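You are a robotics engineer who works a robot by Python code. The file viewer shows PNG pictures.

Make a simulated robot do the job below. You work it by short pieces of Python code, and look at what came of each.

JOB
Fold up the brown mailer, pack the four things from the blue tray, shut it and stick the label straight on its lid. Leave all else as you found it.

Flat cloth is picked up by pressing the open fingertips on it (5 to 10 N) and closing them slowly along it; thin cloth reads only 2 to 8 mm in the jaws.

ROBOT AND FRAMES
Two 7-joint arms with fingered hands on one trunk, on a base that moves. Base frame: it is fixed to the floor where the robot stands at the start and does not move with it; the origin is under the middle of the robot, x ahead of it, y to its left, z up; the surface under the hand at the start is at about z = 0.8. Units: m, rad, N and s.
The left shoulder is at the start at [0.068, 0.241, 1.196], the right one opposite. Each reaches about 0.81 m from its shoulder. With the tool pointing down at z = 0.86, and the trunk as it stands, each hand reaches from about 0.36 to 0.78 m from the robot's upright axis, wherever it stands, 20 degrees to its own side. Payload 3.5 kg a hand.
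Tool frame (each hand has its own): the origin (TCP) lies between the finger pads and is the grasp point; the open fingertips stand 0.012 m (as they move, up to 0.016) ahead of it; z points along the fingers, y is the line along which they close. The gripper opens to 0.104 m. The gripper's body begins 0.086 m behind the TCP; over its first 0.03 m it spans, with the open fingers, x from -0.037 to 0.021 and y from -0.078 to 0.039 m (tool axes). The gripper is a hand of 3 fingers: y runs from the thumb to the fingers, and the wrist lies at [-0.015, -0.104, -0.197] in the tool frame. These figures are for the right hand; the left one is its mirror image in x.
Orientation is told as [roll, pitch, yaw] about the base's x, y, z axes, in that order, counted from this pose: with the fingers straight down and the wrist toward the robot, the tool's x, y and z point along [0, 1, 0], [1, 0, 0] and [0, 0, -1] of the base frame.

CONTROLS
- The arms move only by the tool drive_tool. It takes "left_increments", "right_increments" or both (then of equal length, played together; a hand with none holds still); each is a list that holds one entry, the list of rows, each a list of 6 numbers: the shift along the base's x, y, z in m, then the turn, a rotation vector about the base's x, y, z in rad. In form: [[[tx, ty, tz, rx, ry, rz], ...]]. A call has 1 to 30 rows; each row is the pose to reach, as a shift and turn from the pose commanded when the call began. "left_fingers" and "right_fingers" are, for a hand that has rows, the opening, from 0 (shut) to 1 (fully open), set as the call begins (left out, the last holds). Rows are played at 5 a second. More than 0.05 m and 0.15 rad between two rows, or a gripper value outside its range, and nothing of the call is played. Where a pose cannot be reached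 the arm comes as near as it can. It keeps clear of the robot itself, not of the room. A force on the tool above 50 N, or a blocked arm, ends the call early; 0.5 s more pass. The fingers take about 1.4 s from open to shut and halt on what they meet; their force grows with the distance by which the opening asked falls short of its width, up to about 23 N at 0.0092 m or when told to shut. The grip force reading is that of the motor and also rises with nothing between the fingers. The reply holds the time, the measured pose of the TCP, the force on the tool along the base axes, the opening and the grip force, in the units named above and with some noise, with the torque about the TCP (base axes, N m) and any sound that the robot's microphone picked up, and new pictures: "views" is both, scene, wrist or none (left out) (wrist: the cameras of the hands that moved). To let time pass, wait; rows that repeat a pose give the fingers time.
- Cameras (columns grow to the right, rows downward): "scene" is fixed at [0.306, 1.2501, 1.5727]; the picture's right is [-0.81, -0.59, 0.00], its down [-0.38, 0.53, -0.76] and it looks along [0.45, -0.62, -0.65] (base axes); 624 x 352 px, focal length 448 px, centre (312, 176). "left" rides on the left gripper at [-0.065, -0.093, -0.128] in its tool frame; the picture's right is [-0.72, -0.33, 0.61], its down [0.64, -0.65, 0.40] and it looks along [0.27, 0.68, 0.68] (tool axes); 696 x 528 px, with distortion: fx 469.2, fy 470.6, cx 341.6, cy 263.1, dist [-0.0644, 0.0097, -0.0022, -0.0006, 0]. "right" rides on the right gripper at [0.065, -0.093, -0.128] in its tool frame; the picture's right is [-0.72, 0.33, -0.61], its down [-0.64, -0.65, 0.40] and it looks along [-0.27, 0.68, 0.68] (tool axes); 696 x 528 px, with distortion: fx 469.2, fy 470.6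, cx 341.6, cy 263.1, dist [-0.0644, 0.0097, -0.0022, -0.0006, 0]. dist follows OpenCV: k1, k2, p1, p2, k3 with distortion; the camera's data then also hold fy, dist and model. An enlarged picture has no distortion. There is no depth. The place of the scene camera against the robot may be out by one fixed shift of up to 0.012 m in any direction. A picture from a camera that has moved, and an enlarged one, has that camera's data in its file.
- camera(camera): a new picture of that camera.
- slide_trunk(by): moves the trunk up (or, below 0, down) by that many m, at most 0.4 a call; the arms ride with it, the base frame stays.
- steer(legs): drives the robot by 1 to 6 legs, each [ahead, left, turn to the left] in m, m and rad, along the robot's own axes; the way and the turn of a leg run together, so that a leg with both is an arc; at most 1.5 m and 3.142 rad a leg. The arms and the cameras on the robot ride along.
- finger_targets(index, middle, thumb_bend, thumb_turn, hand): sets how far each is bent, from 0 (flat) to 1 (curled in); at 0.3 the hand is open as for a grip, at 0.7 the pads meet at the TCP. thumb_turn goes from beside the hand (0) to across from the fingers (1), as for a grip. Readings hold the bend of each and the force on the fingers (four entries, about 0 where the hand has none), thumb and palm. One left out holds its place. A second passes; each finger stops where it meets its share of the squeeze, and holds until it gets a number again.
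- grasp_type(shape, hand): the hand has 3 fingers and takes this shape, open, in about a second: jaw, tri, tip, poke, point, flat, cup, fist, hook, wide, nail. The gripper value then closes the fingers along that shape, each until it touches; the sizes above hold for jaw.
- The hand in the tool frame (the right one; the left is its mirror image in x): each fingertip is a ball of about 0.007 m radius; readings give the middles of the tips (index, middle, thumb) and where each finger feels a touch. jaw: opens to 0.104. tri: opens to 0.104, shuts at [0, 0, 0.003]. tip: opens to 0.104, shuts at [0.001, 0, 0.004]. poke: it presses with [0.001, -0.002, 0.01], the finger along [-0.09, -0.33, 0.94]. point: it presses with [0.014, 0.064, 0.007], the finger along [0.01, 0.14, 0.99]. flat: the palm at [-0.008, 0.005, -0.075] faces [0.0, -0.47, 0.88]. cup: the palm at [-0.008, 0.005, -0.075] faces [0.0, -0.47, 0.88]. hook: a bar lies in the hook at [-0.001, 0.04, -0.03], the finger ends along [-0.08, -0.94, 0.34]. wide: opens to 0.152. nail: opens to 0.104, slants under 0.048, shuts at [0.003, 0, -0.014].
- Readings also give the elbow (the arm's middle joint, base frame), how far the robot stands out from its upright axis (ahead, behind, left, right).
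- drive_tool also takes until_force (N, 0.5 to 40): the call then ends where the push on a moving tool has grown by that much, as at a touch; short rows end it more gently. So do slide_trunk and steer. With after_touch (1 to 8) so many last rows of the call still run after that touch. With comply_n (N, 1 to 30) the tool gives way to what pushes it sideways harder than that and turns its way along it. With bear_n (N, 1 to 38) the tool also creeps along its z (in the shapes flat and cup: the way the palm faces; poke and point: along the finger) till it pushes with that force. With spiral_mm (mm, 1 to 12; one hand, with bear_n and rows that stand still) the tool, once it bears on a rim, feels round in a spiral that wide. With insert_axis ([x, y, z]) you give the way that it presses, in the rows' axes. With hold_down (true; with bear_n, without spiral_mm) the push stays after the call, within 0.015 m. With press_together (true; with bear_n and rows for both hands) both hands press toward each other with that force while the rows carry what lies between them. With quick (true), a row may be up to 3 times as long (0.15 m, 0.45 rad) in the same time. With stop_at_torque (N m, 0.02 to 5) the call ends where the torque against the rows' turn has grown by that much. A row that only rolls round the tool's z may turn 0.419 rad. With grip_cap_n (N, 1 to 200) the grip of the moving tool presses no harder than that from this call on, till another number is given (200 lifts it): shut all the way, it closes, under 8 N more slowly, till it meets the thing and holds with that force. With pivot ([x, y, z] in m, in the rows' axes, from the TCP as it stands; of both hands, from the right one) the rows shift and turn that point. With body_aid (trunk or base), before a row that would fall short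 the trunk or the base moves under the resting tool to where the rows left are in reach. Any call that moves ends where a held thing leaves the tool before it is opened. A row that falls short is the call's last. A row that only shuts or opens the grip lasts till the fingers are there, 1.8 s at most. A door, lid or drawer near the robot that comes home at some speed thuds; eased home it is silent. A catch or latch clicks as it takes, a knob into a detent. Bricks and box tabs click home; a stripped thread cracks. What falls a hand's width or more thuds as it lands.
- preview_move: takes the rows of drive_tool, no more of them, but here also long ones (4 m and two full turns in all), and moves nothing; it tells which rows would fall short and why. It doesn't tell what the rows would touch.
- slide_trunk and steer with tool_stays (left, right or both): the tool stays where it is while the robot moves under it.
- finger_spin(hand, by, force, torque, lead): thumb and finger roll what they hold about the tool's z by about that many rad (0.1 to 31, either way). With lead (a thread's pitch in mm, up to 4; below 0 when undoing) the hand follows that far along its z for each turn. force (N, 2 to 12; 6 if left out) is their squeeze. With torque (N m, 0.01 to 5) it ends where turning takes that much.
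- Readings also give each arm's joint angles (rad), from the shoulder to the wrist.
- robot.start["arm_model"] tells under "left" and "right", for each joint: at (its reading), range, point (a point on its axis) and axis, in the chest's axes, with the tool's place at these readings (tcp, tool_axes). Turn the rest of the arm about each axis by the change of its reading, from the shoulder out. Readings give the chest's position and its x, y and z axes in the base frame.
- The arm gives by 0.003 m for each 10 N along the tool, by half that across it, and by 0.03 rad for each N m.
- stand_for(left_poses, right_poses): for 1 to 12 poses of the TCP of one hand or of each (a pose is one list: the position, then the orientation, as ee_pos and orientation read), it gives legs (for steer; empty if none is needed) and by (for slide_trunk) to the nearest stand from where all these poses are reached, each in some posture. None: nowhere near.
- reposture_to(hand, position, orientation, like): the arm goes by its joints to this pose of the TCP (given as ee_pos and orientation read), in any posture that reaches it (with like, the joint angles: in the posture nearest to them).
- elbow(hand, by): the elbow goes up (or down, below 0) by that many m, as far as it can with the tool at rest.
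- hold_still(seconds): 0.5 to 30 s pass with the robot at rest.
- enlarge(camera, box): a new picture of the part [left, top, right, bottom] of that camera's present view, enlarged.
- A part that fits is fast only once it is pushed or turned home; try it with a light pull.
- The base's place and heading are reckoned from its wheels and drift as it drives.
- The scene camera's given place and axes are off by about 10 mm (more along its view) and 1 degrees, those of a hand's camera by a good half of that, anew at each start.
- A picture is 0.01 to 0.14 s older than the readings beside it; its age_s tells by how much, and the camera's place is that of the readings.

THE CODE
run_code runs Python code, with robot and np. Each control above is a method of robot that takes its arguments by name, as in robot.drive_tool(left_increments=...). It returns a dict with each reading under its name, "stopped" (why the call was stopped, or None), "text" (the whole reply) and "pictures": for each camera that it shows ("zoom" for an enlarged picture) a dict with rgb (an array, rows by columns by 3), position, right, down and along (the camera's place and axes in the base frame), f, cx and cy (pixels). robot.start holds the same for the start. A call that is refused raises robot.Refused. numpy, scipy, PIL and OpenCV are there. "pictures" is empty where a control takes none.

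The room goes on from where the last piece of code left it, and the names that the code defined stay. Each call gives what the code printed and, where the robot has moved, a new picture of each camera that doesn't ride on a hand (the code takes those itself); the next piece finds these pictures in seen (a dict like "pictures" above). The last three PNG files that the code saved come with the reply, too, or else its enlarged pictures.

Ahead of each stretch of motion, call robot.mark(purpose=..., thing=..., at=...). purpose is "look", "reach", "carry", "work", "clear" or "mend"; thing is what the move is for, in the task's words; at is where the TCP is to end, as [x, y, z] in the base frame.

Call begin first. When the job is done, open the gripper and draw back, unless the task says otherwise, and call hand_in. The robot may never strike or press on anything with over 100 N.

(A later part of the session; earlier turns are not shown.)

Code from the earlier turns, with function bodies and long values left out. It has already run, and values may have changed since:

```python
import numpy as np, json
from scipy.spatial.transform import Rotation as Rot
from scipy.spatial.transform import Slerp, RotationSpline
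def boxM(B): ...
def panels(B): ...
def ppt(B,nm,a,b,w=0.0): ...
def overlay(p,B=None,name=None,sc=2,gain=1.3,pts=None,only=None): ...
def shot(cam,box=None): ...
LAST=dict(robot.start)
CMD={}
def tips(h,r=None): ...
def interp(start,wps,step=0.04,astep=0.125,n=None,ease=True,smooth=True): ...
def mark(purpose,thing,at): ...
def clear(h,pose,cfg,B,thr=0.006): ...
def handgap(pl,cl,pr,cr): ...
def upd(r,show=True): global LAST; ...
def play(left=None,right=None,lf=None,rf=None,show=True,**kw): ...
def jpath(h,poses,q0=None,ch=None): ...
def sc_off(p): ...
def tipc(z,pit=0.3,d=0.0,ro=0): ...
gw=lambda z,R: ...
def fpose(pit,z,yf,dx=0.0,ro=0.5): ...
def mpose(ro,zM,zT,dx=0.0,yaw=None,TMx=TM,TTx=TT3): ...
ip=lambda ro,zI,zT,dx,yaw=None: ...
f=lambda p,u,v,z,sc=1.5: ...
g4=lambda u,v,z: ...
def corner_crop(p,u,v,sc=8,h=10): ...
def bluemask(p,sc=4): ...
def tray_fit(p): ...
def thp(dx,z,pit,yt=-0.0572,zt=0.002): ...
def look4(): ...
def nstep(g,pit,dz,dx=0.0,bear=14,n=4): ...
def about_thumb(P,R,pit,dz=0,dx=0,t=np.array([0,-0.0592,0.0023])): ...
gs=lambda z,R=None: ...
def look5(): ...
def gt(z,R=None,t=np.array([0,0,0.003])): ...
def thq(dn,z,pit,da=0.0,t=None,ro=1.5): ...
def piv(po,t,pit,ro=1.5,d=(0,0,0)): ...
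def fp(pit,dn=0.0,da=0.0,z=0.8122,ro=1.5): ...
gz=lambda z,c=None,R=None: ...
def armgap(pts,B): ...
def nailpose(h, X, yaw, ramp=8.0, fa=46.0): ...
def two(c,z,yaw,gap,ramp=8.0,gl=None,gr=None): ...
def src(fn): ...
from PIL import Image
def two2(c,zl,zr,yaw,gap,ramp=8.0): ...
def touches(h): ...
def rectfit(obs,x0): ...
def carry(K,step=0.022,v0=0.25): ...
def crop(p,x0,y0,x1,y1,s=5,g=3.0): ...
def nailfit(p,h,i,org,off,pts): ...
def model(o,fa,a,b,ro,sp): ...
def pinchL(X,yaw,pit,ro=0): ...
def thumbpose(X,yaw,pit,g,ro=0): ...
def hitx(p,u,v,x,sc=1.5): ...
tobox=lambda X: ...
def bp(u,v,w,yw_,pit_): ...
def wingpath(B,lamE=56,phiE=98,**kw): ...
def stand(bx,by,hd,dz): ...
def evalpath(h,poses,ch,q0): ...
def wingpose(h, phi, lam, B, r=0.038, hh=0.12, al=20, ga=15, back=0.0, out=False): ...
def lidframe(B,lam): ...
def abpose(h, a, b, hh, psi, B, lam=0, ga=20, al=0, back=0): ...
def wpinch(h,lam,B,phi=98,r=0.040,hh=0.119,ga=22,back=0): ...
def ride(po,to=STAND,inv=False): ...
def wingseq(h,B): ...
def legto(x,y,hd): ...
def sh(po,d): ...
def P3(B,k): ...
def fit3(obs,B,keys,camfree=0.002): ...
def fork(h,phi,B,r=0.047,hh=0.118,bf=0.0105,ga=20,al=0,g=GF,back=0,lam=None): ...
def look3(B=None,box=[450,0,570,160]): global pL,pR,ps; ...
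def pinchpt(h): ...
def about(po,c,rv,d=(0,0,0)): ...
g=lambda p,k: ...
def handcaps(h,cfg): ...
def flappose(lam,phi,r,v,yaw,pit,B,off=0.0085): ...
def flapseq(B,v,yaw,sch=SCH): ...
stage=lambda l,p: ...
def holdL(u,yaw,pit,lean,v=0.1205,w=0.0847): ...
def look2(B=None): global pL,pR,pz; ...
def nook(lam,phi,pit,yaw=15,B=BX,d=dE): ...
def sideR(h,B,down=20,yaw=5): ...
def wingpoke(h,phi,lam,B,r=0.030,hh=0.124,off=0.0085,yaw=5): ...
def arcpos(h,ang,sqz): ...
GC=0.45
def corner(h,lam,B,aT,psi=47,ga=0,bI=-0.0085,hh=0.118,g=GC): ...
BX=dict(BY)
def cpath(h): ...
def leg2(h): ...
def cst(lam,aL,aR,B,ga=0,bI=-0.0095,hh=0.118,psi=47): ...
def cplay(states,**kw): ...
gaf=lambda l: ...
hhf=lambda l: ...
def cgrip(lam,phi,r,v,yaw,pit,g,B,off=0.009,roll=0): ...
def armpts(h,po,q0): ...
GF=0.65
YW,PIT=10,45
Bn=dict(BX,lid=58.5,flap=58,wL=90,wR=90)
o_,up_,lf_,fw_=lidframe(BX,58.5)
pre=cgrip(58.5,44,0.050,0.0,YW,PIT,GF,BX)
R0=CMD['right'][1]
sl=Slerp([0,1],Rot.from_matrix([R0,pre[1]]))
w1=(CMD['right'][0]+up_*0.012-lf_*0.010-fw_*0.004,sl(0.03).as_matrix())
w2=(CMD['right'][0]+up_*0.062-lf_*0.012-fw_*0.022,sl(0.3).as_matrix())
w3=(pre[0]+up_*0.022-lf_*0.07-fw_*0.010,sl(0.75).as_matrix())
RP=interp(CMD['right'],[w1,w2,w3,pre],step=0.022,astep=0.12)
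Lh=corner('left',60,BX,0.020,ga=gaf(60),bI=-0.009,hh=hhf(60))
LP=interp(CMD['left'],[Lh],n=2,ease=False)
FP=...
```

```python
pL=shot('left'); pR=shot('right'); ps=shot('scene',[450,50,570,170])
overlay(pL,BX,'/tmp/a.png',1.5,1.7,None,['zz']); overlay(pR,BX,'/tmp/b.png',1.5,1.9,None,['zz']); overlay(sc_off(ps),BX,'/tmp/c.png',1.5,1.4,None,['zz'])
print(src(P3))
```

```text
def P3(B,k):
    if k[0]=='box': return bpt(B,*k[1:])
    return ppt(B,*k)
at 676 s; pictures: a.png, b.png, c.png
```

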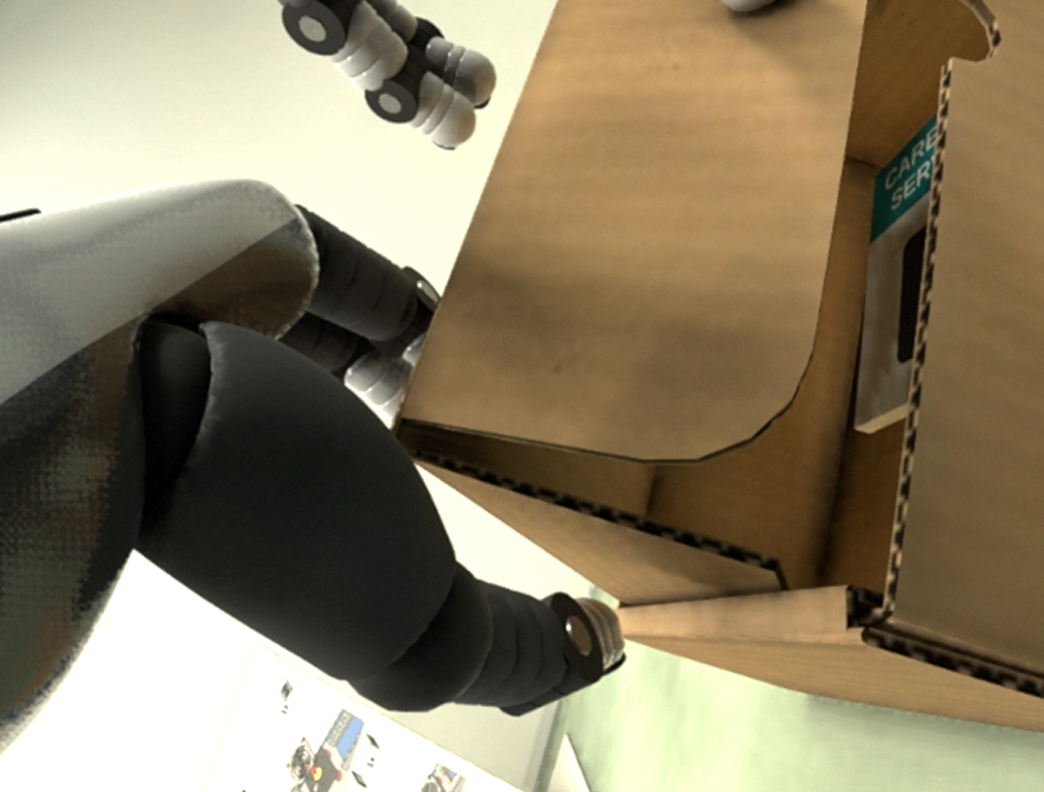

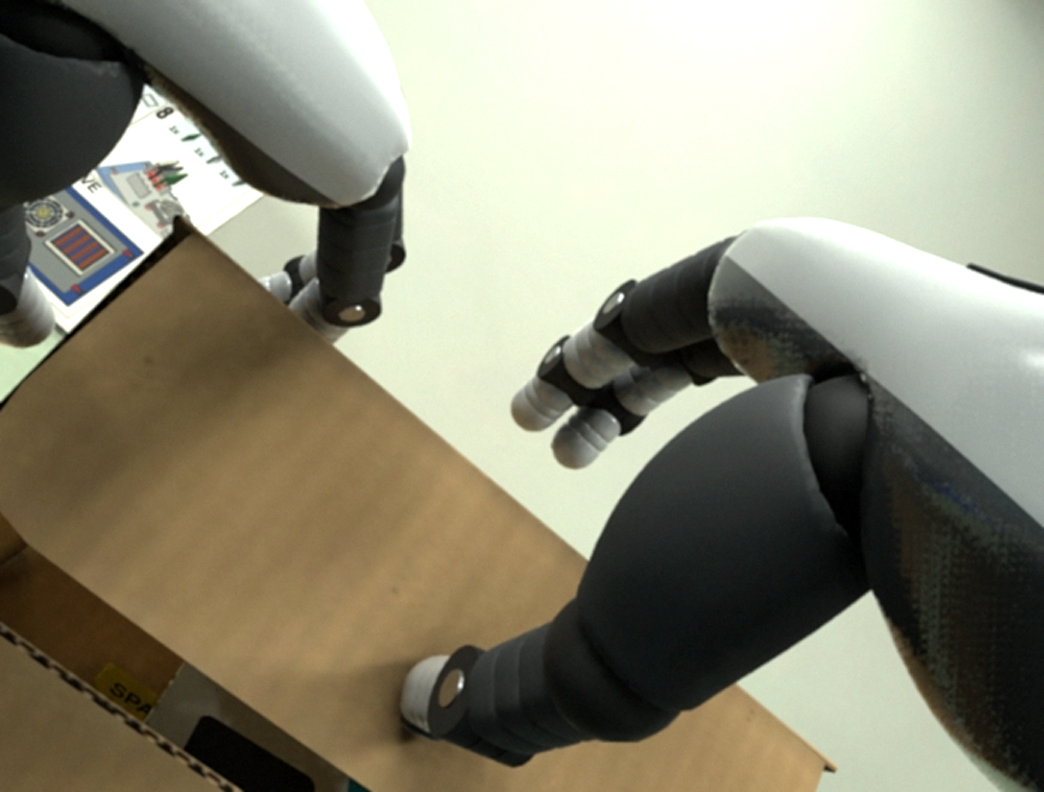

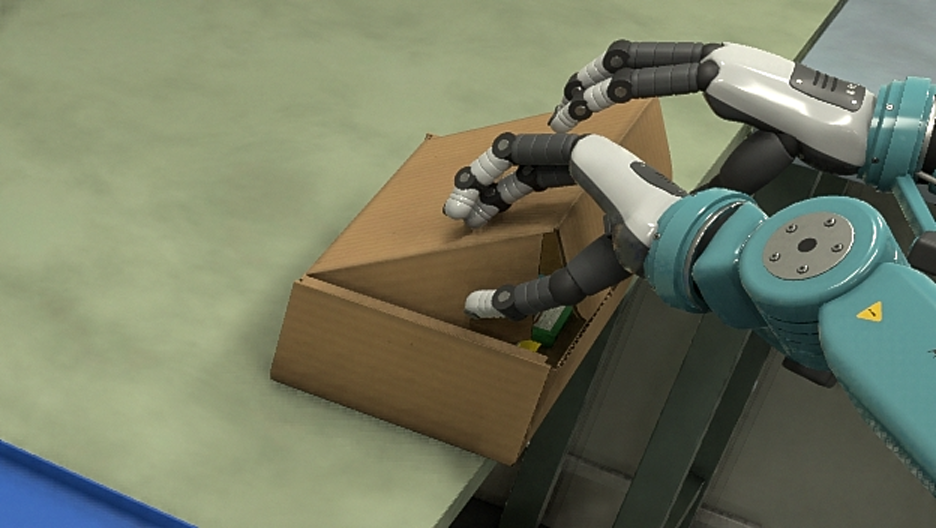

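```python
oL=[(('flap',0,0.107,-0.0015),(403,420)),(('flap',0.05,0.106,-0.0015),(700,460)),(('flap',0.064,0.101,-0.0015),(752,438)),(('flap',0.071,0.087,-0.0015),(808,372)),
    (('F',0.0753,-0.1208,0),(888,618)),(('F',0.0753,-0.012,0),(948,62)),(('box',-0.0775,0.1145,0.0777),(846,587)),(('box',-0.0775,0.1235,0.0777),(848,628))]
oR=[(('lid',0.157,0.1115,-0.0015),(181,217)),(('lid',0.157,-0.1115,-0.0015),(836,769))]
oS=[(('box',0.081,0.1247,0.0),(272,378)),(('box',-0.081,0.1247,0.0),(512,465)),(('box',0.080,0.122,0.0765),(299,281)),(('box',0.080,-0.122,0.0765),(429,135)),(('lid',0.157,-0.1115,-0.0015),(657,98)),(('lid',0.157,0.1115,-0.0015),(555,230))]
print(ppt(Bn,'F',0.0753,-0.1208,0),ppt(Bn,'flap',0,0.107,0),ppt(Bn,'lid',0.157,0.1115,0))
B2=fit3([(pL,1.5,oL),(pR,1.5,oR),(sc_off(ps),1.5,oS)],dict(Bn,flap=100),['x','y','yaw','lid','flap','F'])
Mi=np.linalg.inv(boxM(B2))
print('flap tip',(Mi@np.r_[ppt(B2,'flap',0.071,0,-0.0015),1]).round(4),'F top inner',(Mi@np.r_[ppt(B2,'F',0.0753,0,0.0015),1]).round(4))
Mf=np.linalg.inv(panels(B2)['flap'][0]); print('thumb in flap frame',(Mf@np.r_[tips('right')[2],1]).round(4), (Mf@np.r_[touches('right')[2],1]).round(4))
Ml=np.linalg.inv(panels(B2)['lid'][0]); print('L index in lid frame',(Ml@np.r_[tips('left')[0],1]).round(4),(Ml@np.r_[touches('left')[0],1]).round(4),'R index',(Ml@np.r_[tips('right')[0],1]).round(4))
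look3(B2)
```

```text
[0.4331 0.1109 0.8762] [0.4614 0.0947 0.9585] [0.4618 0.0992 0.9585]
{'x': 0.5143, 'y': -0.0152, 'yaw': -0.4123, 'lid': 59.7523, 'flap': 93.9799, 'F': 85.6791} cam offs [ 3.5  0.2  1.5 -2.8  3.5 -1.6 -0.2 -4.6  0.7]
  res [0.9 4.8 2.6 3.3 0.4 0.3 1.8 1.4 1.  1.  1.9 1.9 0.7 0.5 4.3 1.5]
flap tip [-0.0884  0.      0.0916  1.    ] F top inner [-0.0842  0.      0.0752  1.    ]
thumb in flap frame [ 0.0457  0.0026 -0.0091  1.    ] [ 0.0486 -0.0005 -0.0021  1.    ]
L index in lid frame [ 0.1035  0.086  -0.0077  1.    ] [ 0.1035  0.0856 -0.0009  1.    ] R index [ 0.1416  0.0149 -0.0329  1.    ]
at 676 s; pictures: a.png, b.png
```

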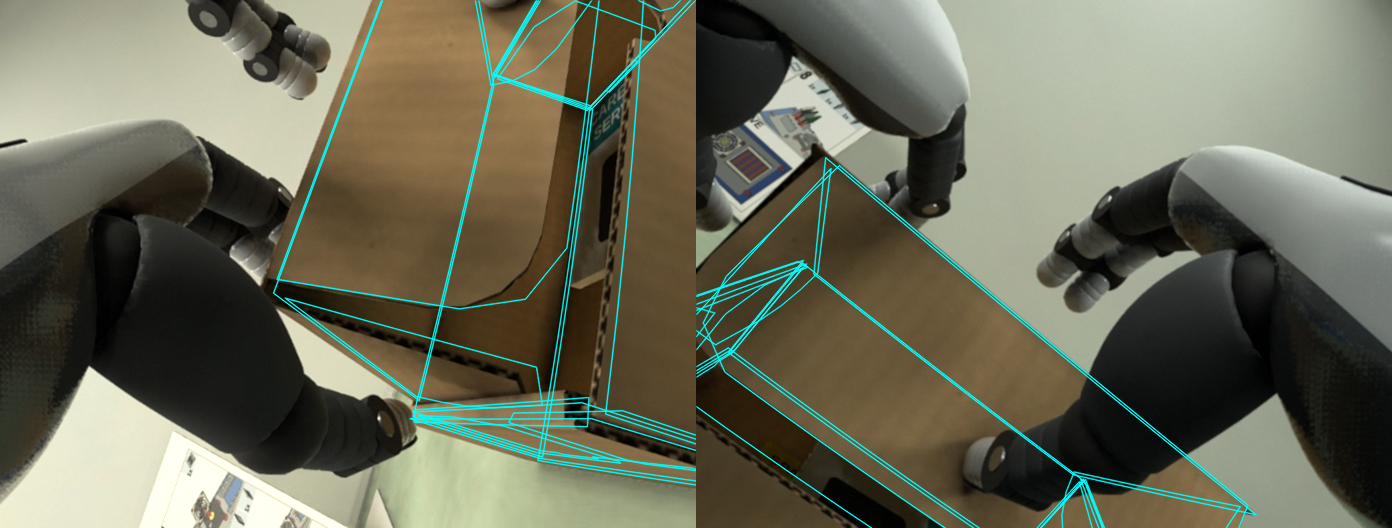

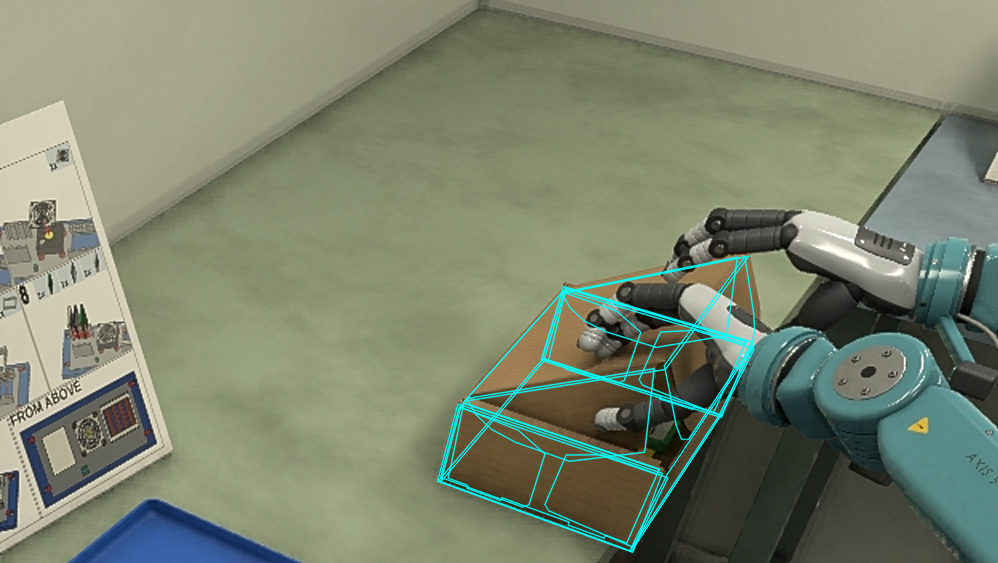

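```python
BX=dict(B2)
def lidpt(B,lam,h_,v,b): return (panels(dict(B,lid=lam))['lid'][0]@[h_,v,b,1])[:3]
def flpt(B,lam,phi,r_,v,b): return (panels(dict(B,lid=lam,flap=phi))['flap'][0]@[r_,v,b,1])[:3]
l0=BX['lid']; f0=BX['flap']
L0=lidpt(BX,l0,0.1035,0.086,-0.0077); T0=flpt(BX,l0,f0,0.0457,0.0026,-0.0091)
cl,cr=CMD['left'],CMD['right']
st=[(61,96,0.1042,0.0452),(61.7,99.5,0.1049,0.0445),(62.2,103,0.1055,0.0437),(62.7,106,0.106,0.043)]
LP=[sh(cl,lidpt(BX,l,h_,0.086,-0.0077)-L0) for l,f_,h_,r_ in st]
RP=[sh(cr,flpt(BX,l,f_,r_,0.0026,-0.0091)-T0) for l,f_,h_,r_ in st]
print(LP[-1][0]-cl[0],RP[-1][0]-cr[0])
mark('work','front flap of the brown mailer',RP[-1][0])
r=play(left=LP,right=RP)
pL=shot('left'); pR=shot('right'); ps=shot('scene',[450,50,570,170])
overlay(pL,BX,'/tmp/a.png',1.5,1.7,None,['zz']); overlay(pR,BX,'/tmp/b.png',1.5,1.9,None,['zz']); overlay(sc_off(ps),BX,'/tmp/c.png',1.5,1.4,None,['zz'])
for h in ('left','right'): print(h,tips(h).round(3),touches(h))
```

```text
[-0.0051  0.     -0.0033] [ 0.0071 -0.0001 -0.0105]
t 676.9 stopped: None []
  extra: ['left_touch: [[-0.011, 0.0266, 0.0064], -, -]', 'right_touch: [-, -, [-0.0001, -0.0401, 0.0096]]']
  left [0.4904, 0.0946, 0.9231] [ 34.5 -30.6 -57. ] F [1.6, 0.3, 0.9] T [0.02, 0.0, 0.07] w 0.0467 g 0.1 ff [1.6, 0.1, 0.0, 0.0, 0.1, 0.0]
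  right [0.4648, -0.0086, 0.9398] [ -0.1 -44.9   5.5] F [-2.0, -0.1, 0.6] T [-0.02, 0.1, 0.02] w 0.067 g 0.1 ff [0.0, 0.0, 0.0, 0.0, 2.3, 0.0]
left [[0.505 0.068 0.933]
 [0.513 0.08  0.941]
 [0.478 0.117 0.905]] [array([0.5015, 0.0675, 0.9267]), None, None]
right [[ 0.496  0.     0.966]
 [ 0.498 -0.017  0.966]
 [ 0.436 -0.011  0.907]] [None, None, array([ 0.4433, -0.0108,  0.9047])]
at 677 s; pictures: scene, a.png, b.png, c.png
```

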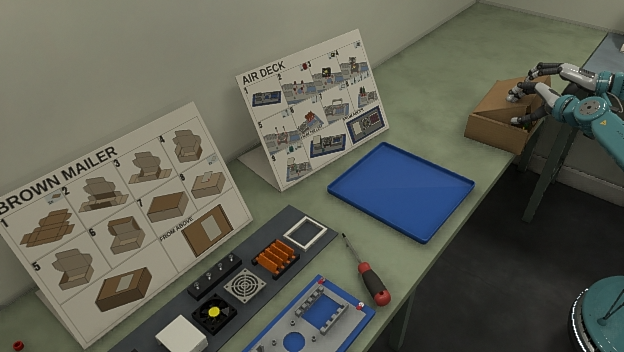

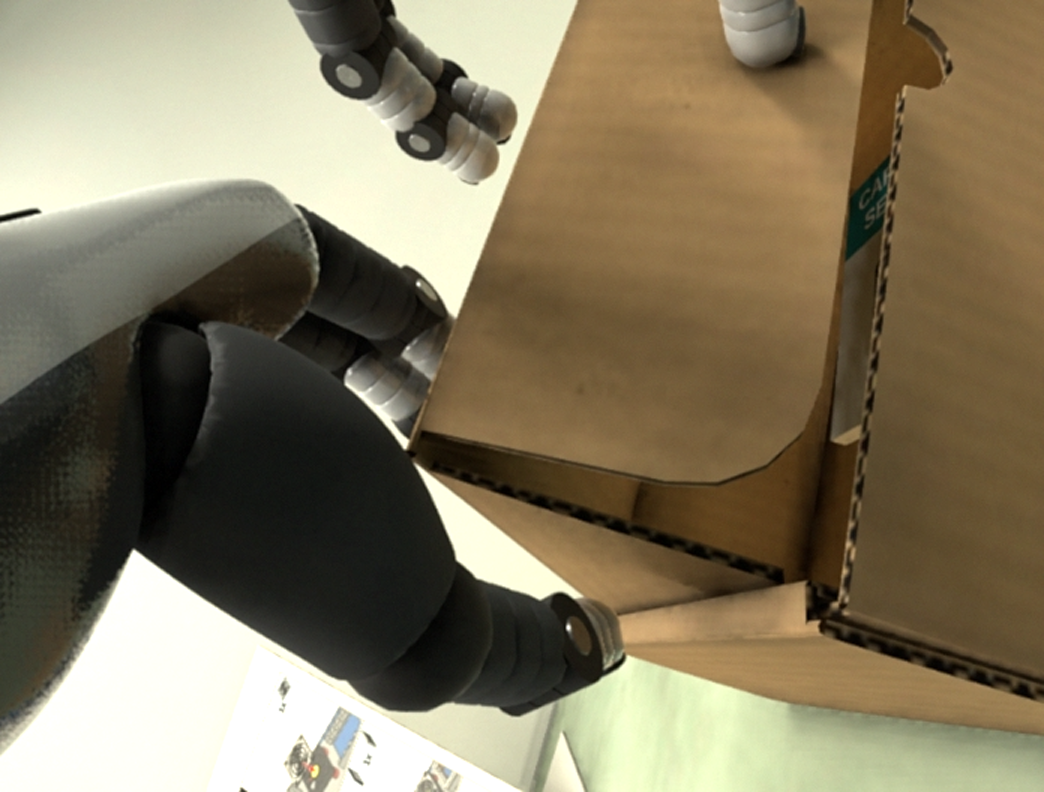

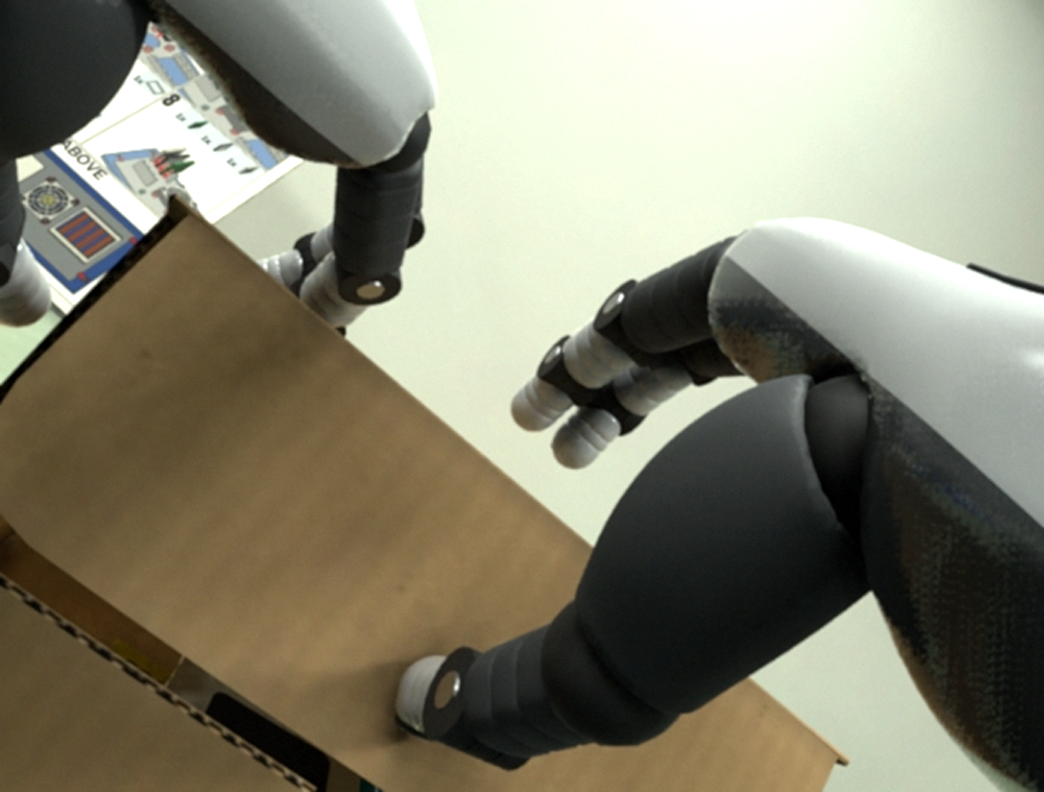

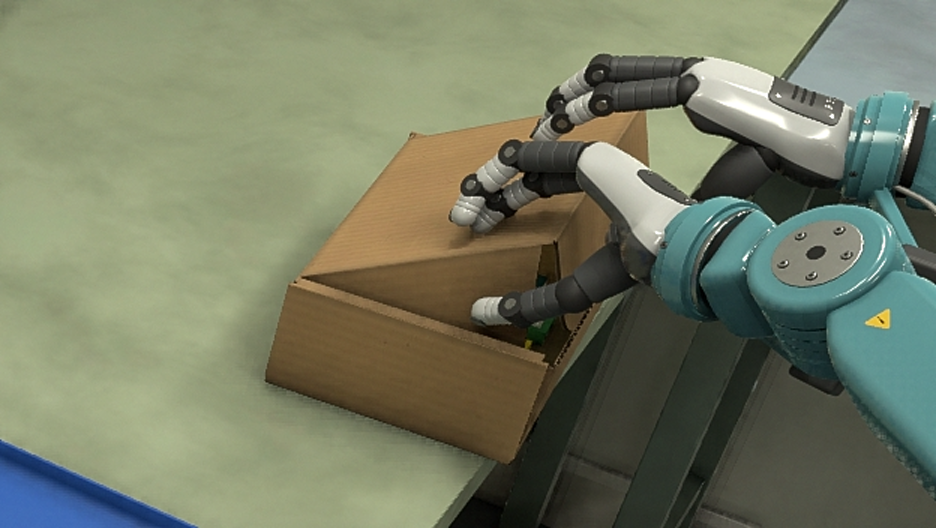

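```python
oL=[(('flap',0,0.107,-0.0015),(420,430)),(('flap',0.05,0.106,-0.0015),(720,483)),(('flap',0.064,0.101,-0.0015),(767,466)),(('flap',0.071,0.087,-0.0015),(818,410)),
    (('F',0.0753,-0.1208,0),(843,617)),(('F',0.0753,-0.012,0),(902,90)),(('box',-0.0775,0.1145,0.0777),(805,580)),(('box',-0.0775,0.1235,0.0777),(807,620))]
oR=[(('lid',0.157,0.1115,-0.0015),(173,195)),(('lid',0.157,-0.1115,-0.0015),(848,764))]
oS=[(('box',0.081,0.1247,0.0),(266,380)),(('box',-0.081,0.1247,0.0),(510,463)),(('box',0.080,0.122,0.0765),(293,282)),(('box',0.080,-0.122,0.0765),(412,133)),(('lid',0.157,-0.1115,-0.0015),(644,110)),(('lid',0.157,0.1115,-0.0015),(553,241))]
B3=fit3([(pL,1.5,oL),(pR,1.5,oR),(sc_off(ps),1.5,oS)],BX,['x','y','yaw','lid','flap','F'])
def rep(B2):
    Mi=np.linalg.inv(boxM(B2))
    print('flap tip',(Mi@np.r_[ppt(B2,'flap',0.071,0,-0.0015),1]).round(4),'F top inner',(Mi@np.r_[ppt(B2,'F',0.0753,0,0.0015),1]).round(4))
    Mf=np.linalg.inv(panels(B2)['flap'][0]); print('thumb in flap frame',(Mf@np.r_[tips('right')[2],1]).round(4))
    Ml=np.linalg.inv(panels(B2)['lid'][0]); print('L index in lid frame',(Ml@np.r_[tips('left')[0],1]).round(4),'R index',(Ml@np.r_[tips('right')[0],1]).round(4))
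rep(B3)
pz=shot('left',[480,0,680,440]); Image.fromarray(np.clip(pz['rgb']*1.9,0,255).astype('uint8')).save('/tmp/a.png'); print(pz['rgb'].shape)
```

```text
{'x': 0.5197, 'y': -0.0126, 'yaw': 1.5618, 'lid': 62.7232, 'flap': 100.3265, 'F': 86.2043} cam offs [ 2.   0.2  2.3 -3.8  3.7 -1.4  0.7 -4.9  1.3]
  res [0.6 5.3 2.4 2.4 0.8 0.1 1.5 1.4 1.1 1.  1.7 1.6 0.5 0.6 7.8 1.2]
flap tip [-0.0817  0.      0.08    1.    ] F top inner [-0.0835  0.      0.0752  1.    ]
thumb in flap frame [ 0.0467  0.0038 -0.0109  1.    ]
L index in lid frame [ 0.1085  0.0809 -0.008   1.    ] R index [ 0.133   0.0133 -0.0317  1.    ]
(524, 696, 3)
at 677 s; pictures: a.png
```

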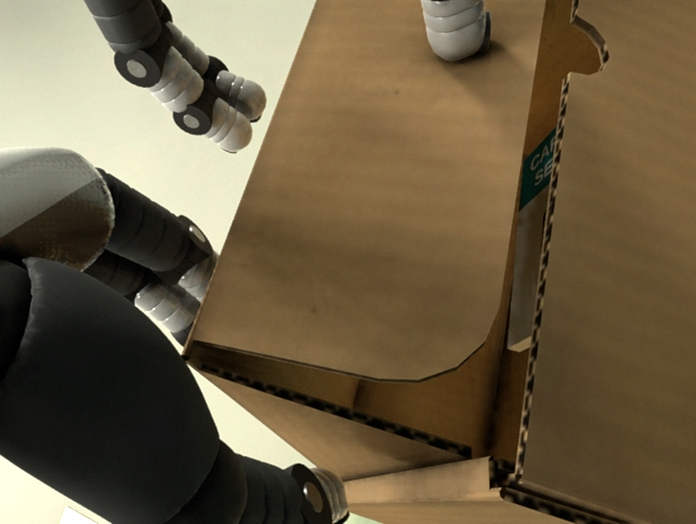

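```python
BX=dict(B3); l0=BX['lid']; U=boxM(BX)[:3,0]
L0=lidpt(BX,l0,0.1085,0.081,-0.008); cl,cr=CMD['left'],CMD['right']
st=[(1.2,0.0012,0.0005),(2.0,0.003,0.0008),(2.8,0.0045,0.0005),(3.4,0.005,0.0)]
LP=[sh(cl,lidpt(BX,l0+dl,0.1085,0.081,-0.008)-L0) for dl,du,dz in st]
RP=[sh(cr,U*du+[0,0,dz]) for dl,du,dz in st]
r=play(left=LP,right=RP)
pL=shot('left'); pR=shot('right'); ps=shot('scene',[450,50,570,170])
overlay(pL,BX,'/tmp/a.png',1.5,1.7,None,['zz']); overlay(pR,BX,'/tmp/b.png',1.5,1.9,None,['zz']); overlay(sc_off(ps),BX,'/tmp/c.png',1.5,1.4,None,['zz'])
for h in ('left','right'): print(h,tips(h).round(3),touches(h))
```

```text
t 678.2 stopped: None []
  extra: ['left_touch: [[-0.0094, 0.028, 0.0069], -, -]', 'right_touch: [-, -, [-0.0007, -0.0385, 0.0097]]']
  left [0.488, 0.0948, 0.9171] [ 34.4 -30.7 -56.7] F [2.3, 0.1, 3.8] T [-0.11, -0.03, 0.04] w 0.0464 g 0.1 ff [4.4, 0.1, 0.0, 0.0, 0.1, 0.1]
  right [0.4697, -0.0089, 0.9399] [ -0.1 -44.9   5.4] F [-3.2, 0.1, -0.6] T [0.02, 0.09, 0.02] w 0.0684 g 0.2 ff [0.1, 0.1, 0.0, 0.0, 2.5, 0.0]
left [[0.502 0.068 0.927]
 [0.51  0.08  0.935]
 [0.475 0.117 0.899]] [array([0.5011, 0.0679, 0.9219]), None, None]
right [[ 0.501 -0.     0.966]
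 [ 0.503 -0.017  0.966]
 [ 0.443 -0.011  0.908]] [None, None, array([ 0.4494, -0.0115,  0.9058])]
at 678 s; pictures: scene, a.png, b.png, c.png
```

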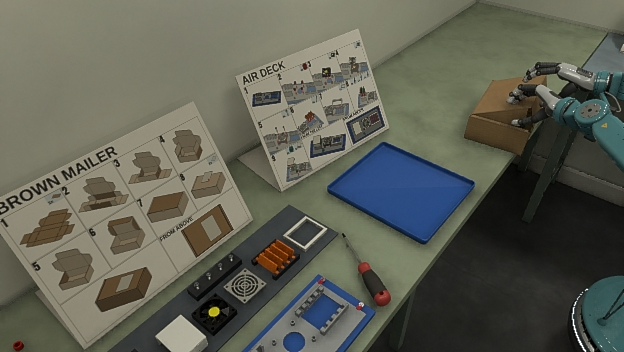

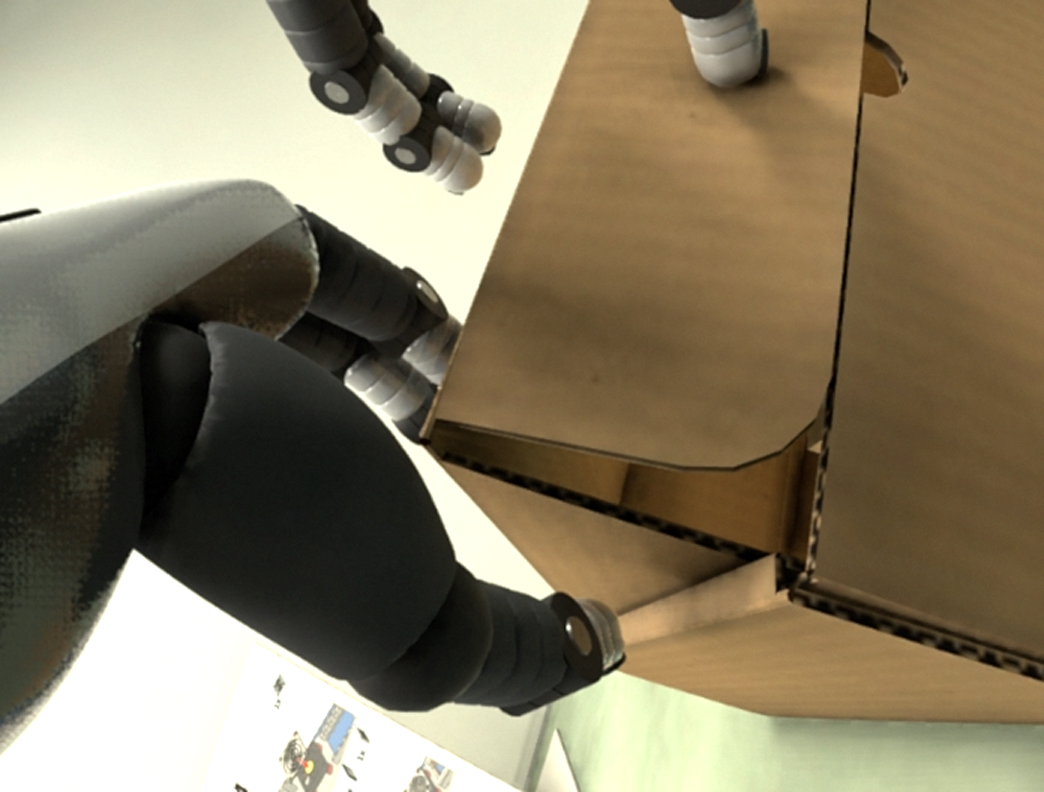

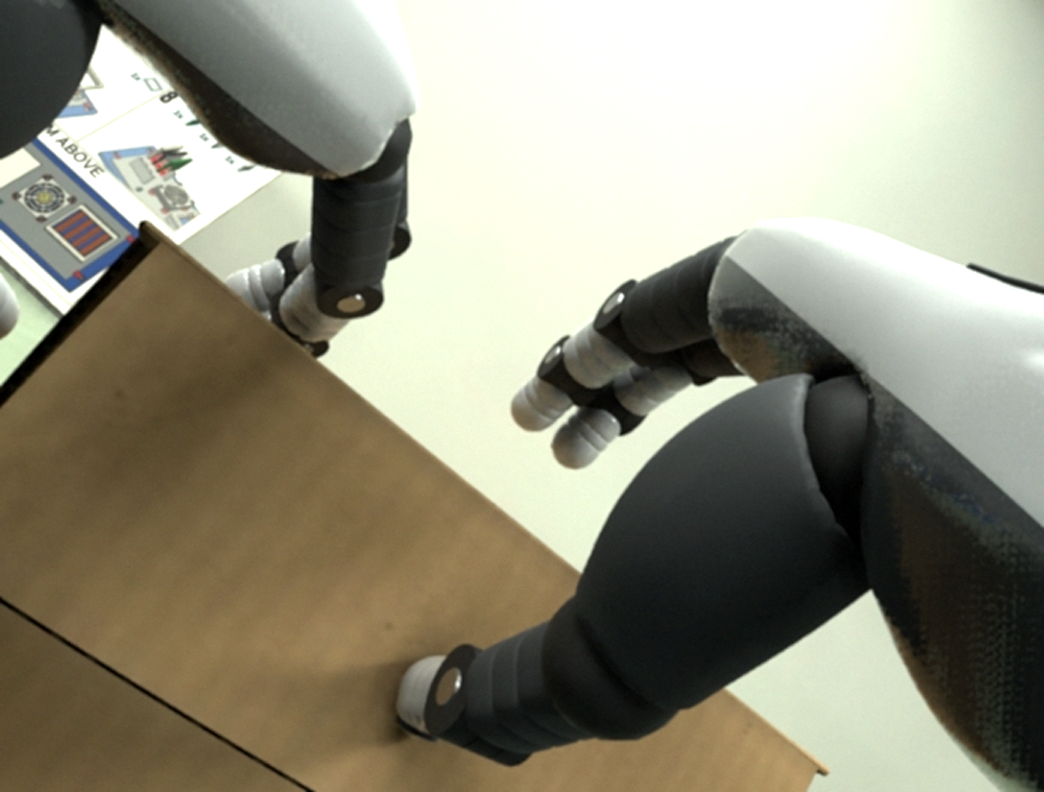

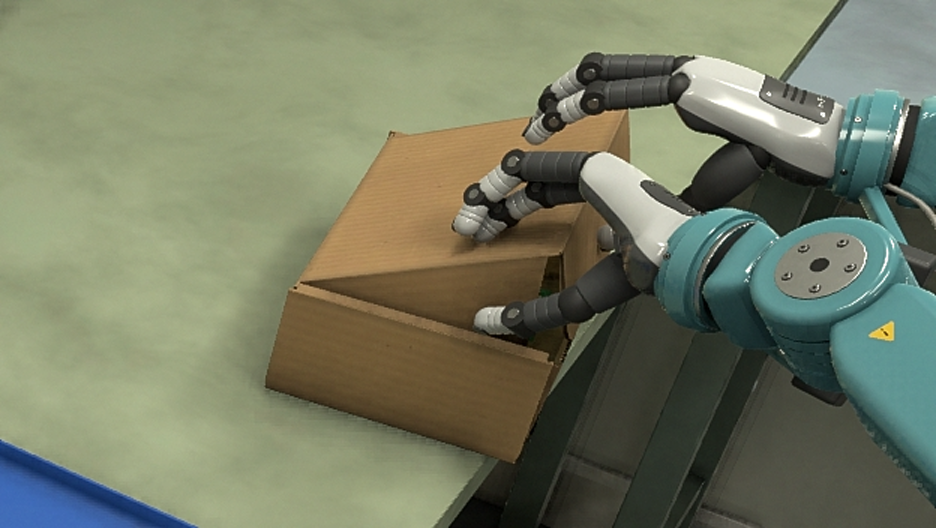

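```python
oL=[(('flap',0,0.107,-0.0015),(435,420)),(('flap',0.05,0.106,-0.0015),(735,468)),(('flap',0.064,0.101,-0.0015),(780,453)),(('flap',0.071,0.087,-0.0015),(826,400)),
    (('F',0.0753,-0.1208,0),(810,580)),(('F',0.0753,-0.012,0),(862,93)),(('box',-0.0775,0.1145,0.0777),(773,552)),(('box',-0.0775,0.1235,0.0777),(776,590))]
oR=[(('lid',0.157,0.1115,-0.0015),(146,221)),(('lid',0.157,-0.1115,-0.0015),(829,773))]
oS=[(('box',0.081,0.1247,0.0),(266,386)),(('box',-0.081,0.1247,0.0),(514,463)),(('box',0.080,0.122,0.0765),(292,287)),(('box',0.080,-0.122,0.0765),(391,132)),(('lid',0.157,-0.1115,-0.0015),(628,109)),(('lid',0.157,0.1115,-0.0015),(560,254))]
B4=fit3([(pL,1.5,oL),(pR,1.5,oR),(sc_off(ps),1.5,oS)],BX,['x','y','yaw','lid','flap','F'])
rep(B4)
pz=shot('left',[480,230,640,350]); Image.fromarray(np.clip(pz['rgb']*1.9,0,255).astype('uint8')).save('/tmp/a.png')
pz=shot('left',[520,0,640,90]); Image.fromarray(np.clip(pz['rgb']*1.9,0,255).astype('uint8')).save('/tmp/b.png')
pz=shot('scene',[515,95,565,130]); Image.fromarray(np.clip(pz['rgb']*1.9,0,255).astype('uint8')).save('/tmp/c.png')
```

```text
{'x': 0.5248, 'y': -0.0109, 'yaw': 5.0308, 'lid': 65.7891, 'flap': 99.1422, 'F': 85.531} cam offs [ 1.8  0.   1.7 -3.5  3.4 -0.3  0.7 -3.5  1.7]
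  res [0.9 5.1 2.6 2.9 0.6 0.2 1.5 1.5 1.2 0.8 1.9 1.2 0.6 0.9 3.2 1. ]
flap tip [-0.0831  0.      0.0717  1.    ] F top inner [-0.0844 -0.      0.0752  1.    ]
thumb in flap frame [ 0.0364  0.0067 -0.0095  1.    ]
L index in lid frame [ 0.1078  0.0807 -0.0073  1.    ] R index [ 0.1307  0.0127 -0.0391  1.    ]
at 678 s; pictures: a.png, b.png, c.png
```

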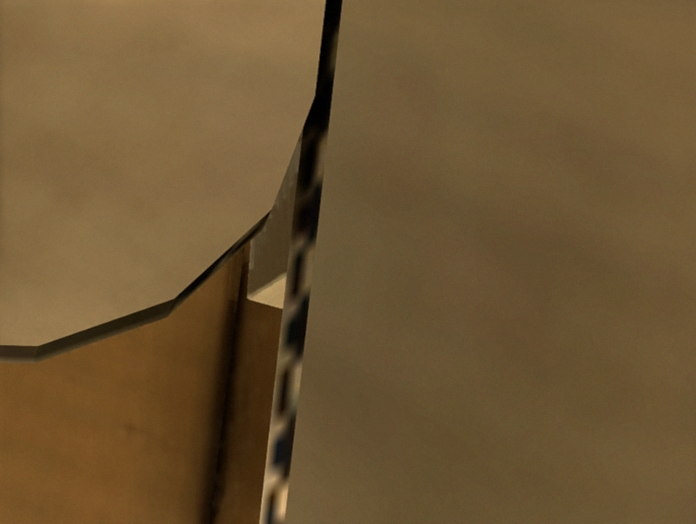

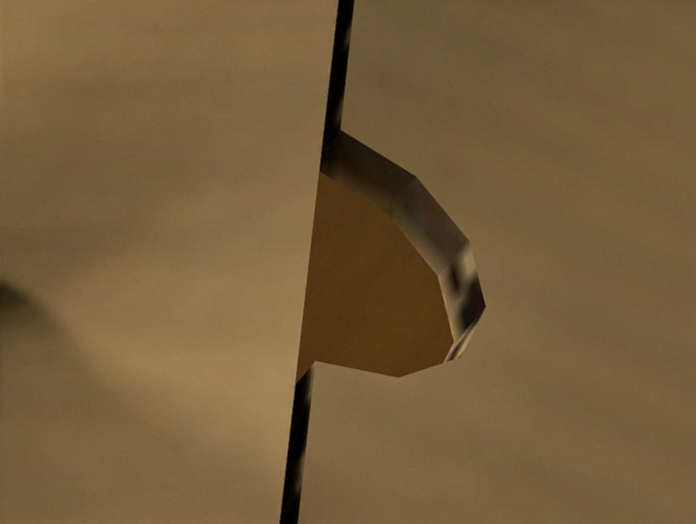

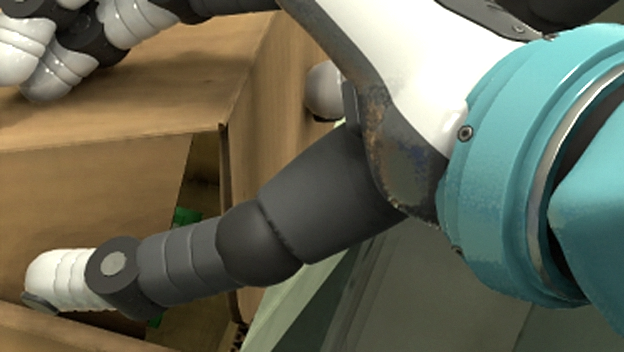

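```python
BX=dict(B4); print(LAST['right_bend'],LAST['right_fingertips'])
r=upd(robot.finger_targets(index=0.675,middle=0.675,hand='right'))
print(LAST['right_bend'],LAST['right_fingertips']); rep(BX)
Ml=np.linalg.inv(panels(BX)['lid'][0]); print((Ml@np.r_[tips('right')[1],1]).round(4))
```

```text
[0.44, 0.44, 0.43, 0.99] [[0.0057, 0.0406, 0.004], [-0.0112, 0.0414, 0.004], [0.0001, -0.0416, 0.0033]]
t 679.5 stopped: None [('left_mean force', [2.37, 0.77, 3.18]), ('right_mean force', [-2.45, -0.74, -0.39])]
  extra: ['left_touch: [[-0.0086, 0.027, 0.0061], -, -]', 'right_touch: [-, -, [-0.0008, -0.0378, 0.0085]]']
  left [0.4878, 0.0946, 0.9169] [ 34.4 -30.7 -56.7] F [1.6, 0.7, 3.1] T [-0.09, -0.06, 0.02] w 0.0468 g 0.1 ff [3.1, 0.0, 0.1, 0.0, 0.1, 0.0]
  right [0.4699, -0.009, 0.9401] [ -0.2 -44.9   5.4] F [-2.3, -1.6, 0.6] T [-0.02, 0.08, 0.01] w 0.0372 g 0.8 ff [0.0, 0.0, 0.0, 0.0, 2.1, 0.0]
[0.67, 0.67, 0.48, 1.0] [[0.006, 0.0108, 0.0039], [-0.0112, 0.0116, 0.0035], [-0.0004, -0.0406, 0.0032]]
flap tip [-0.0831  0.      0.0717  1.    ] F top inner [-0.0844 -0.      0.0752  1.    ]
thumb in flap frame [ 0.0352  0.0061 -0.009   1.    ]
L index in lid frame [ 0.108   0.0817 -0.0063  1.    ] R index [ 0.1413  0.0127 -0.0115  1.    ]
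[ 0.1413 -0.0045 -0.0125  1.    ]
at 679 s; pictures: scene
```

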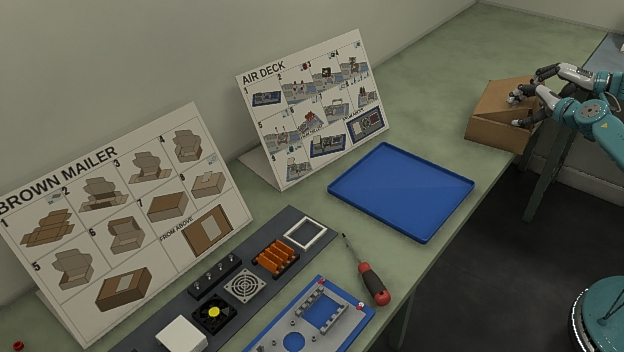

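```python
r=upd(robot.finger_targets(index=0.71,middle=0.715,hand='right')); print(LAST['right_bend'],LAST['right_fingertips'])
n_=-panels(BX)['lid'][0][:3,2]
r=play(left=[sh(CMD['left'],n_*0.004)])
print(LAST['right_bend'],LAST['right_fingertips']); rep(BX)
pz=shot('left',[460,0,660,150]); Image.fromarray(np.clip(pz['rgb']*1.9,0,255).astype('uint8')).save('/tmp/b.png')
```

```text
t 680.7 stopped: None [('left_mean force', [1.05, 0.53, 1.69]), ('right_mean force', [-1.61, -0.39, 0.52])]
  extra: ['left_touch: [[-0.0109, 0.0267, 0.0061], -, -]', 'right_touch: [[0.004, -0.0012, 0.005], -, [0.0, -0.0377, 0.0095]]']
  left [0.4869, 0.0952, 0.916] [ 34.5 -30.4 -56.9] F [0.9, -0.5, 1.1] T [-0.02, 0.02, 0.04] w 0.0462 g 0.1 ff [0.9, 0.0, 0.0, 0.0, 0.0, 0.1]
  right [0.4708, -0.0081, 0.9392] [ -0.1 -44.9   5.4] F [-1.9, 0.1, 1.7] T [-0.05, 0.09, 0.01] w 0.03 g 0.9 ff [0.5, 0.1, 0.0, 0.1, 2.0, 0.0]
[0.71, 0.71, 0.53, 1.0] [[0.0043, 0.0042, 0.0025], [-0.0108, 0.0047, 0.0023], [-0.0004, -0.0406, 0.0032]]
t 681.5 stopped: stopped in row 1 (right hand): the held thing left the tool; the commanded pose is now the measured one []
  extra: ['left_touch: [[-0.0107, 0.0261, 0.0083], -, -]', 'right_touch: [[0.0054, -0.0013, 0.0047], [-0.0111, -0.0008, 0.0049], [0.0014, -0.038, 0.0095]]', 'stopped in row 1 (right hand): the held thing left the tool; the commanded pose is now the measured one']
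  left [0.4873, 0.0947, 0.9167] [ 34.5 -30.5 -57. ] F [0.5, -0.1, 1.1] T [0.01, 0.02, 0.02] w 0.0462 g 0.0 ff [0.4, 0.0, 0.0, 0.0, 0.1, 0.0]
  right [0.4704, -0.0082, 0.9396] [ -0.1 -44.9   5.4] F [-1.9, 0.0, 2.0] T [0.0, 0.09, 0.0] w 0.03 g 1.7 ff [0.3, 0.7, 0.0, 0.0, 1.9, 0.1]
[0.71, 0.71, 0.53, 1.0] [[0.0058, 0.0051, 0.0031], [-0.0108, 0.0047, 0.0023], [-0.0002, -0.0399, 0.0028]]
flap tip [-0.0831  0.      0.0717  1.    ] F top inner [-0.0844 -0.      0.0752  1.    ]
thumb in flap frame [ 0.0348  0.007  -0.0083  1.    ]
L index in lid frame [ 0.1084  0.0818 -0.0057  1.    ] R index [ 0.1433  0.0133 -0.0063  1.    ]
at 682 s; pictures: scene, b.png
```

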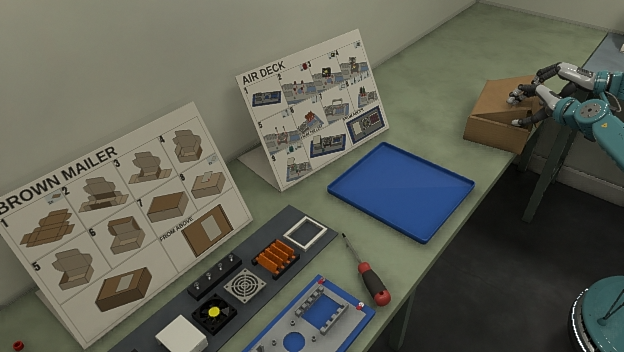

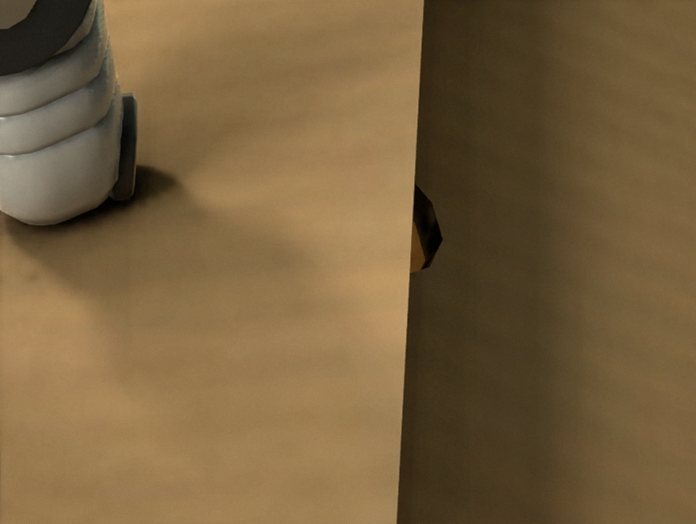

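```python
pL=shot('left'); pR=shot('right'); ps=shot('scene',[450,50,570,170])
overlay(pL,BX,'/tmp/a.png',1.5,1.7,None,['zz']); overlay(pR,BX,'/tmp/b.png',1.5,1.9,None,['zz']); overlay(sc_off(ps),BX,'/tmp/c.png',1.5,1.4,None,['zz'])
```

```text
at 682 s; pictures: a.png, b.png, c.png
```

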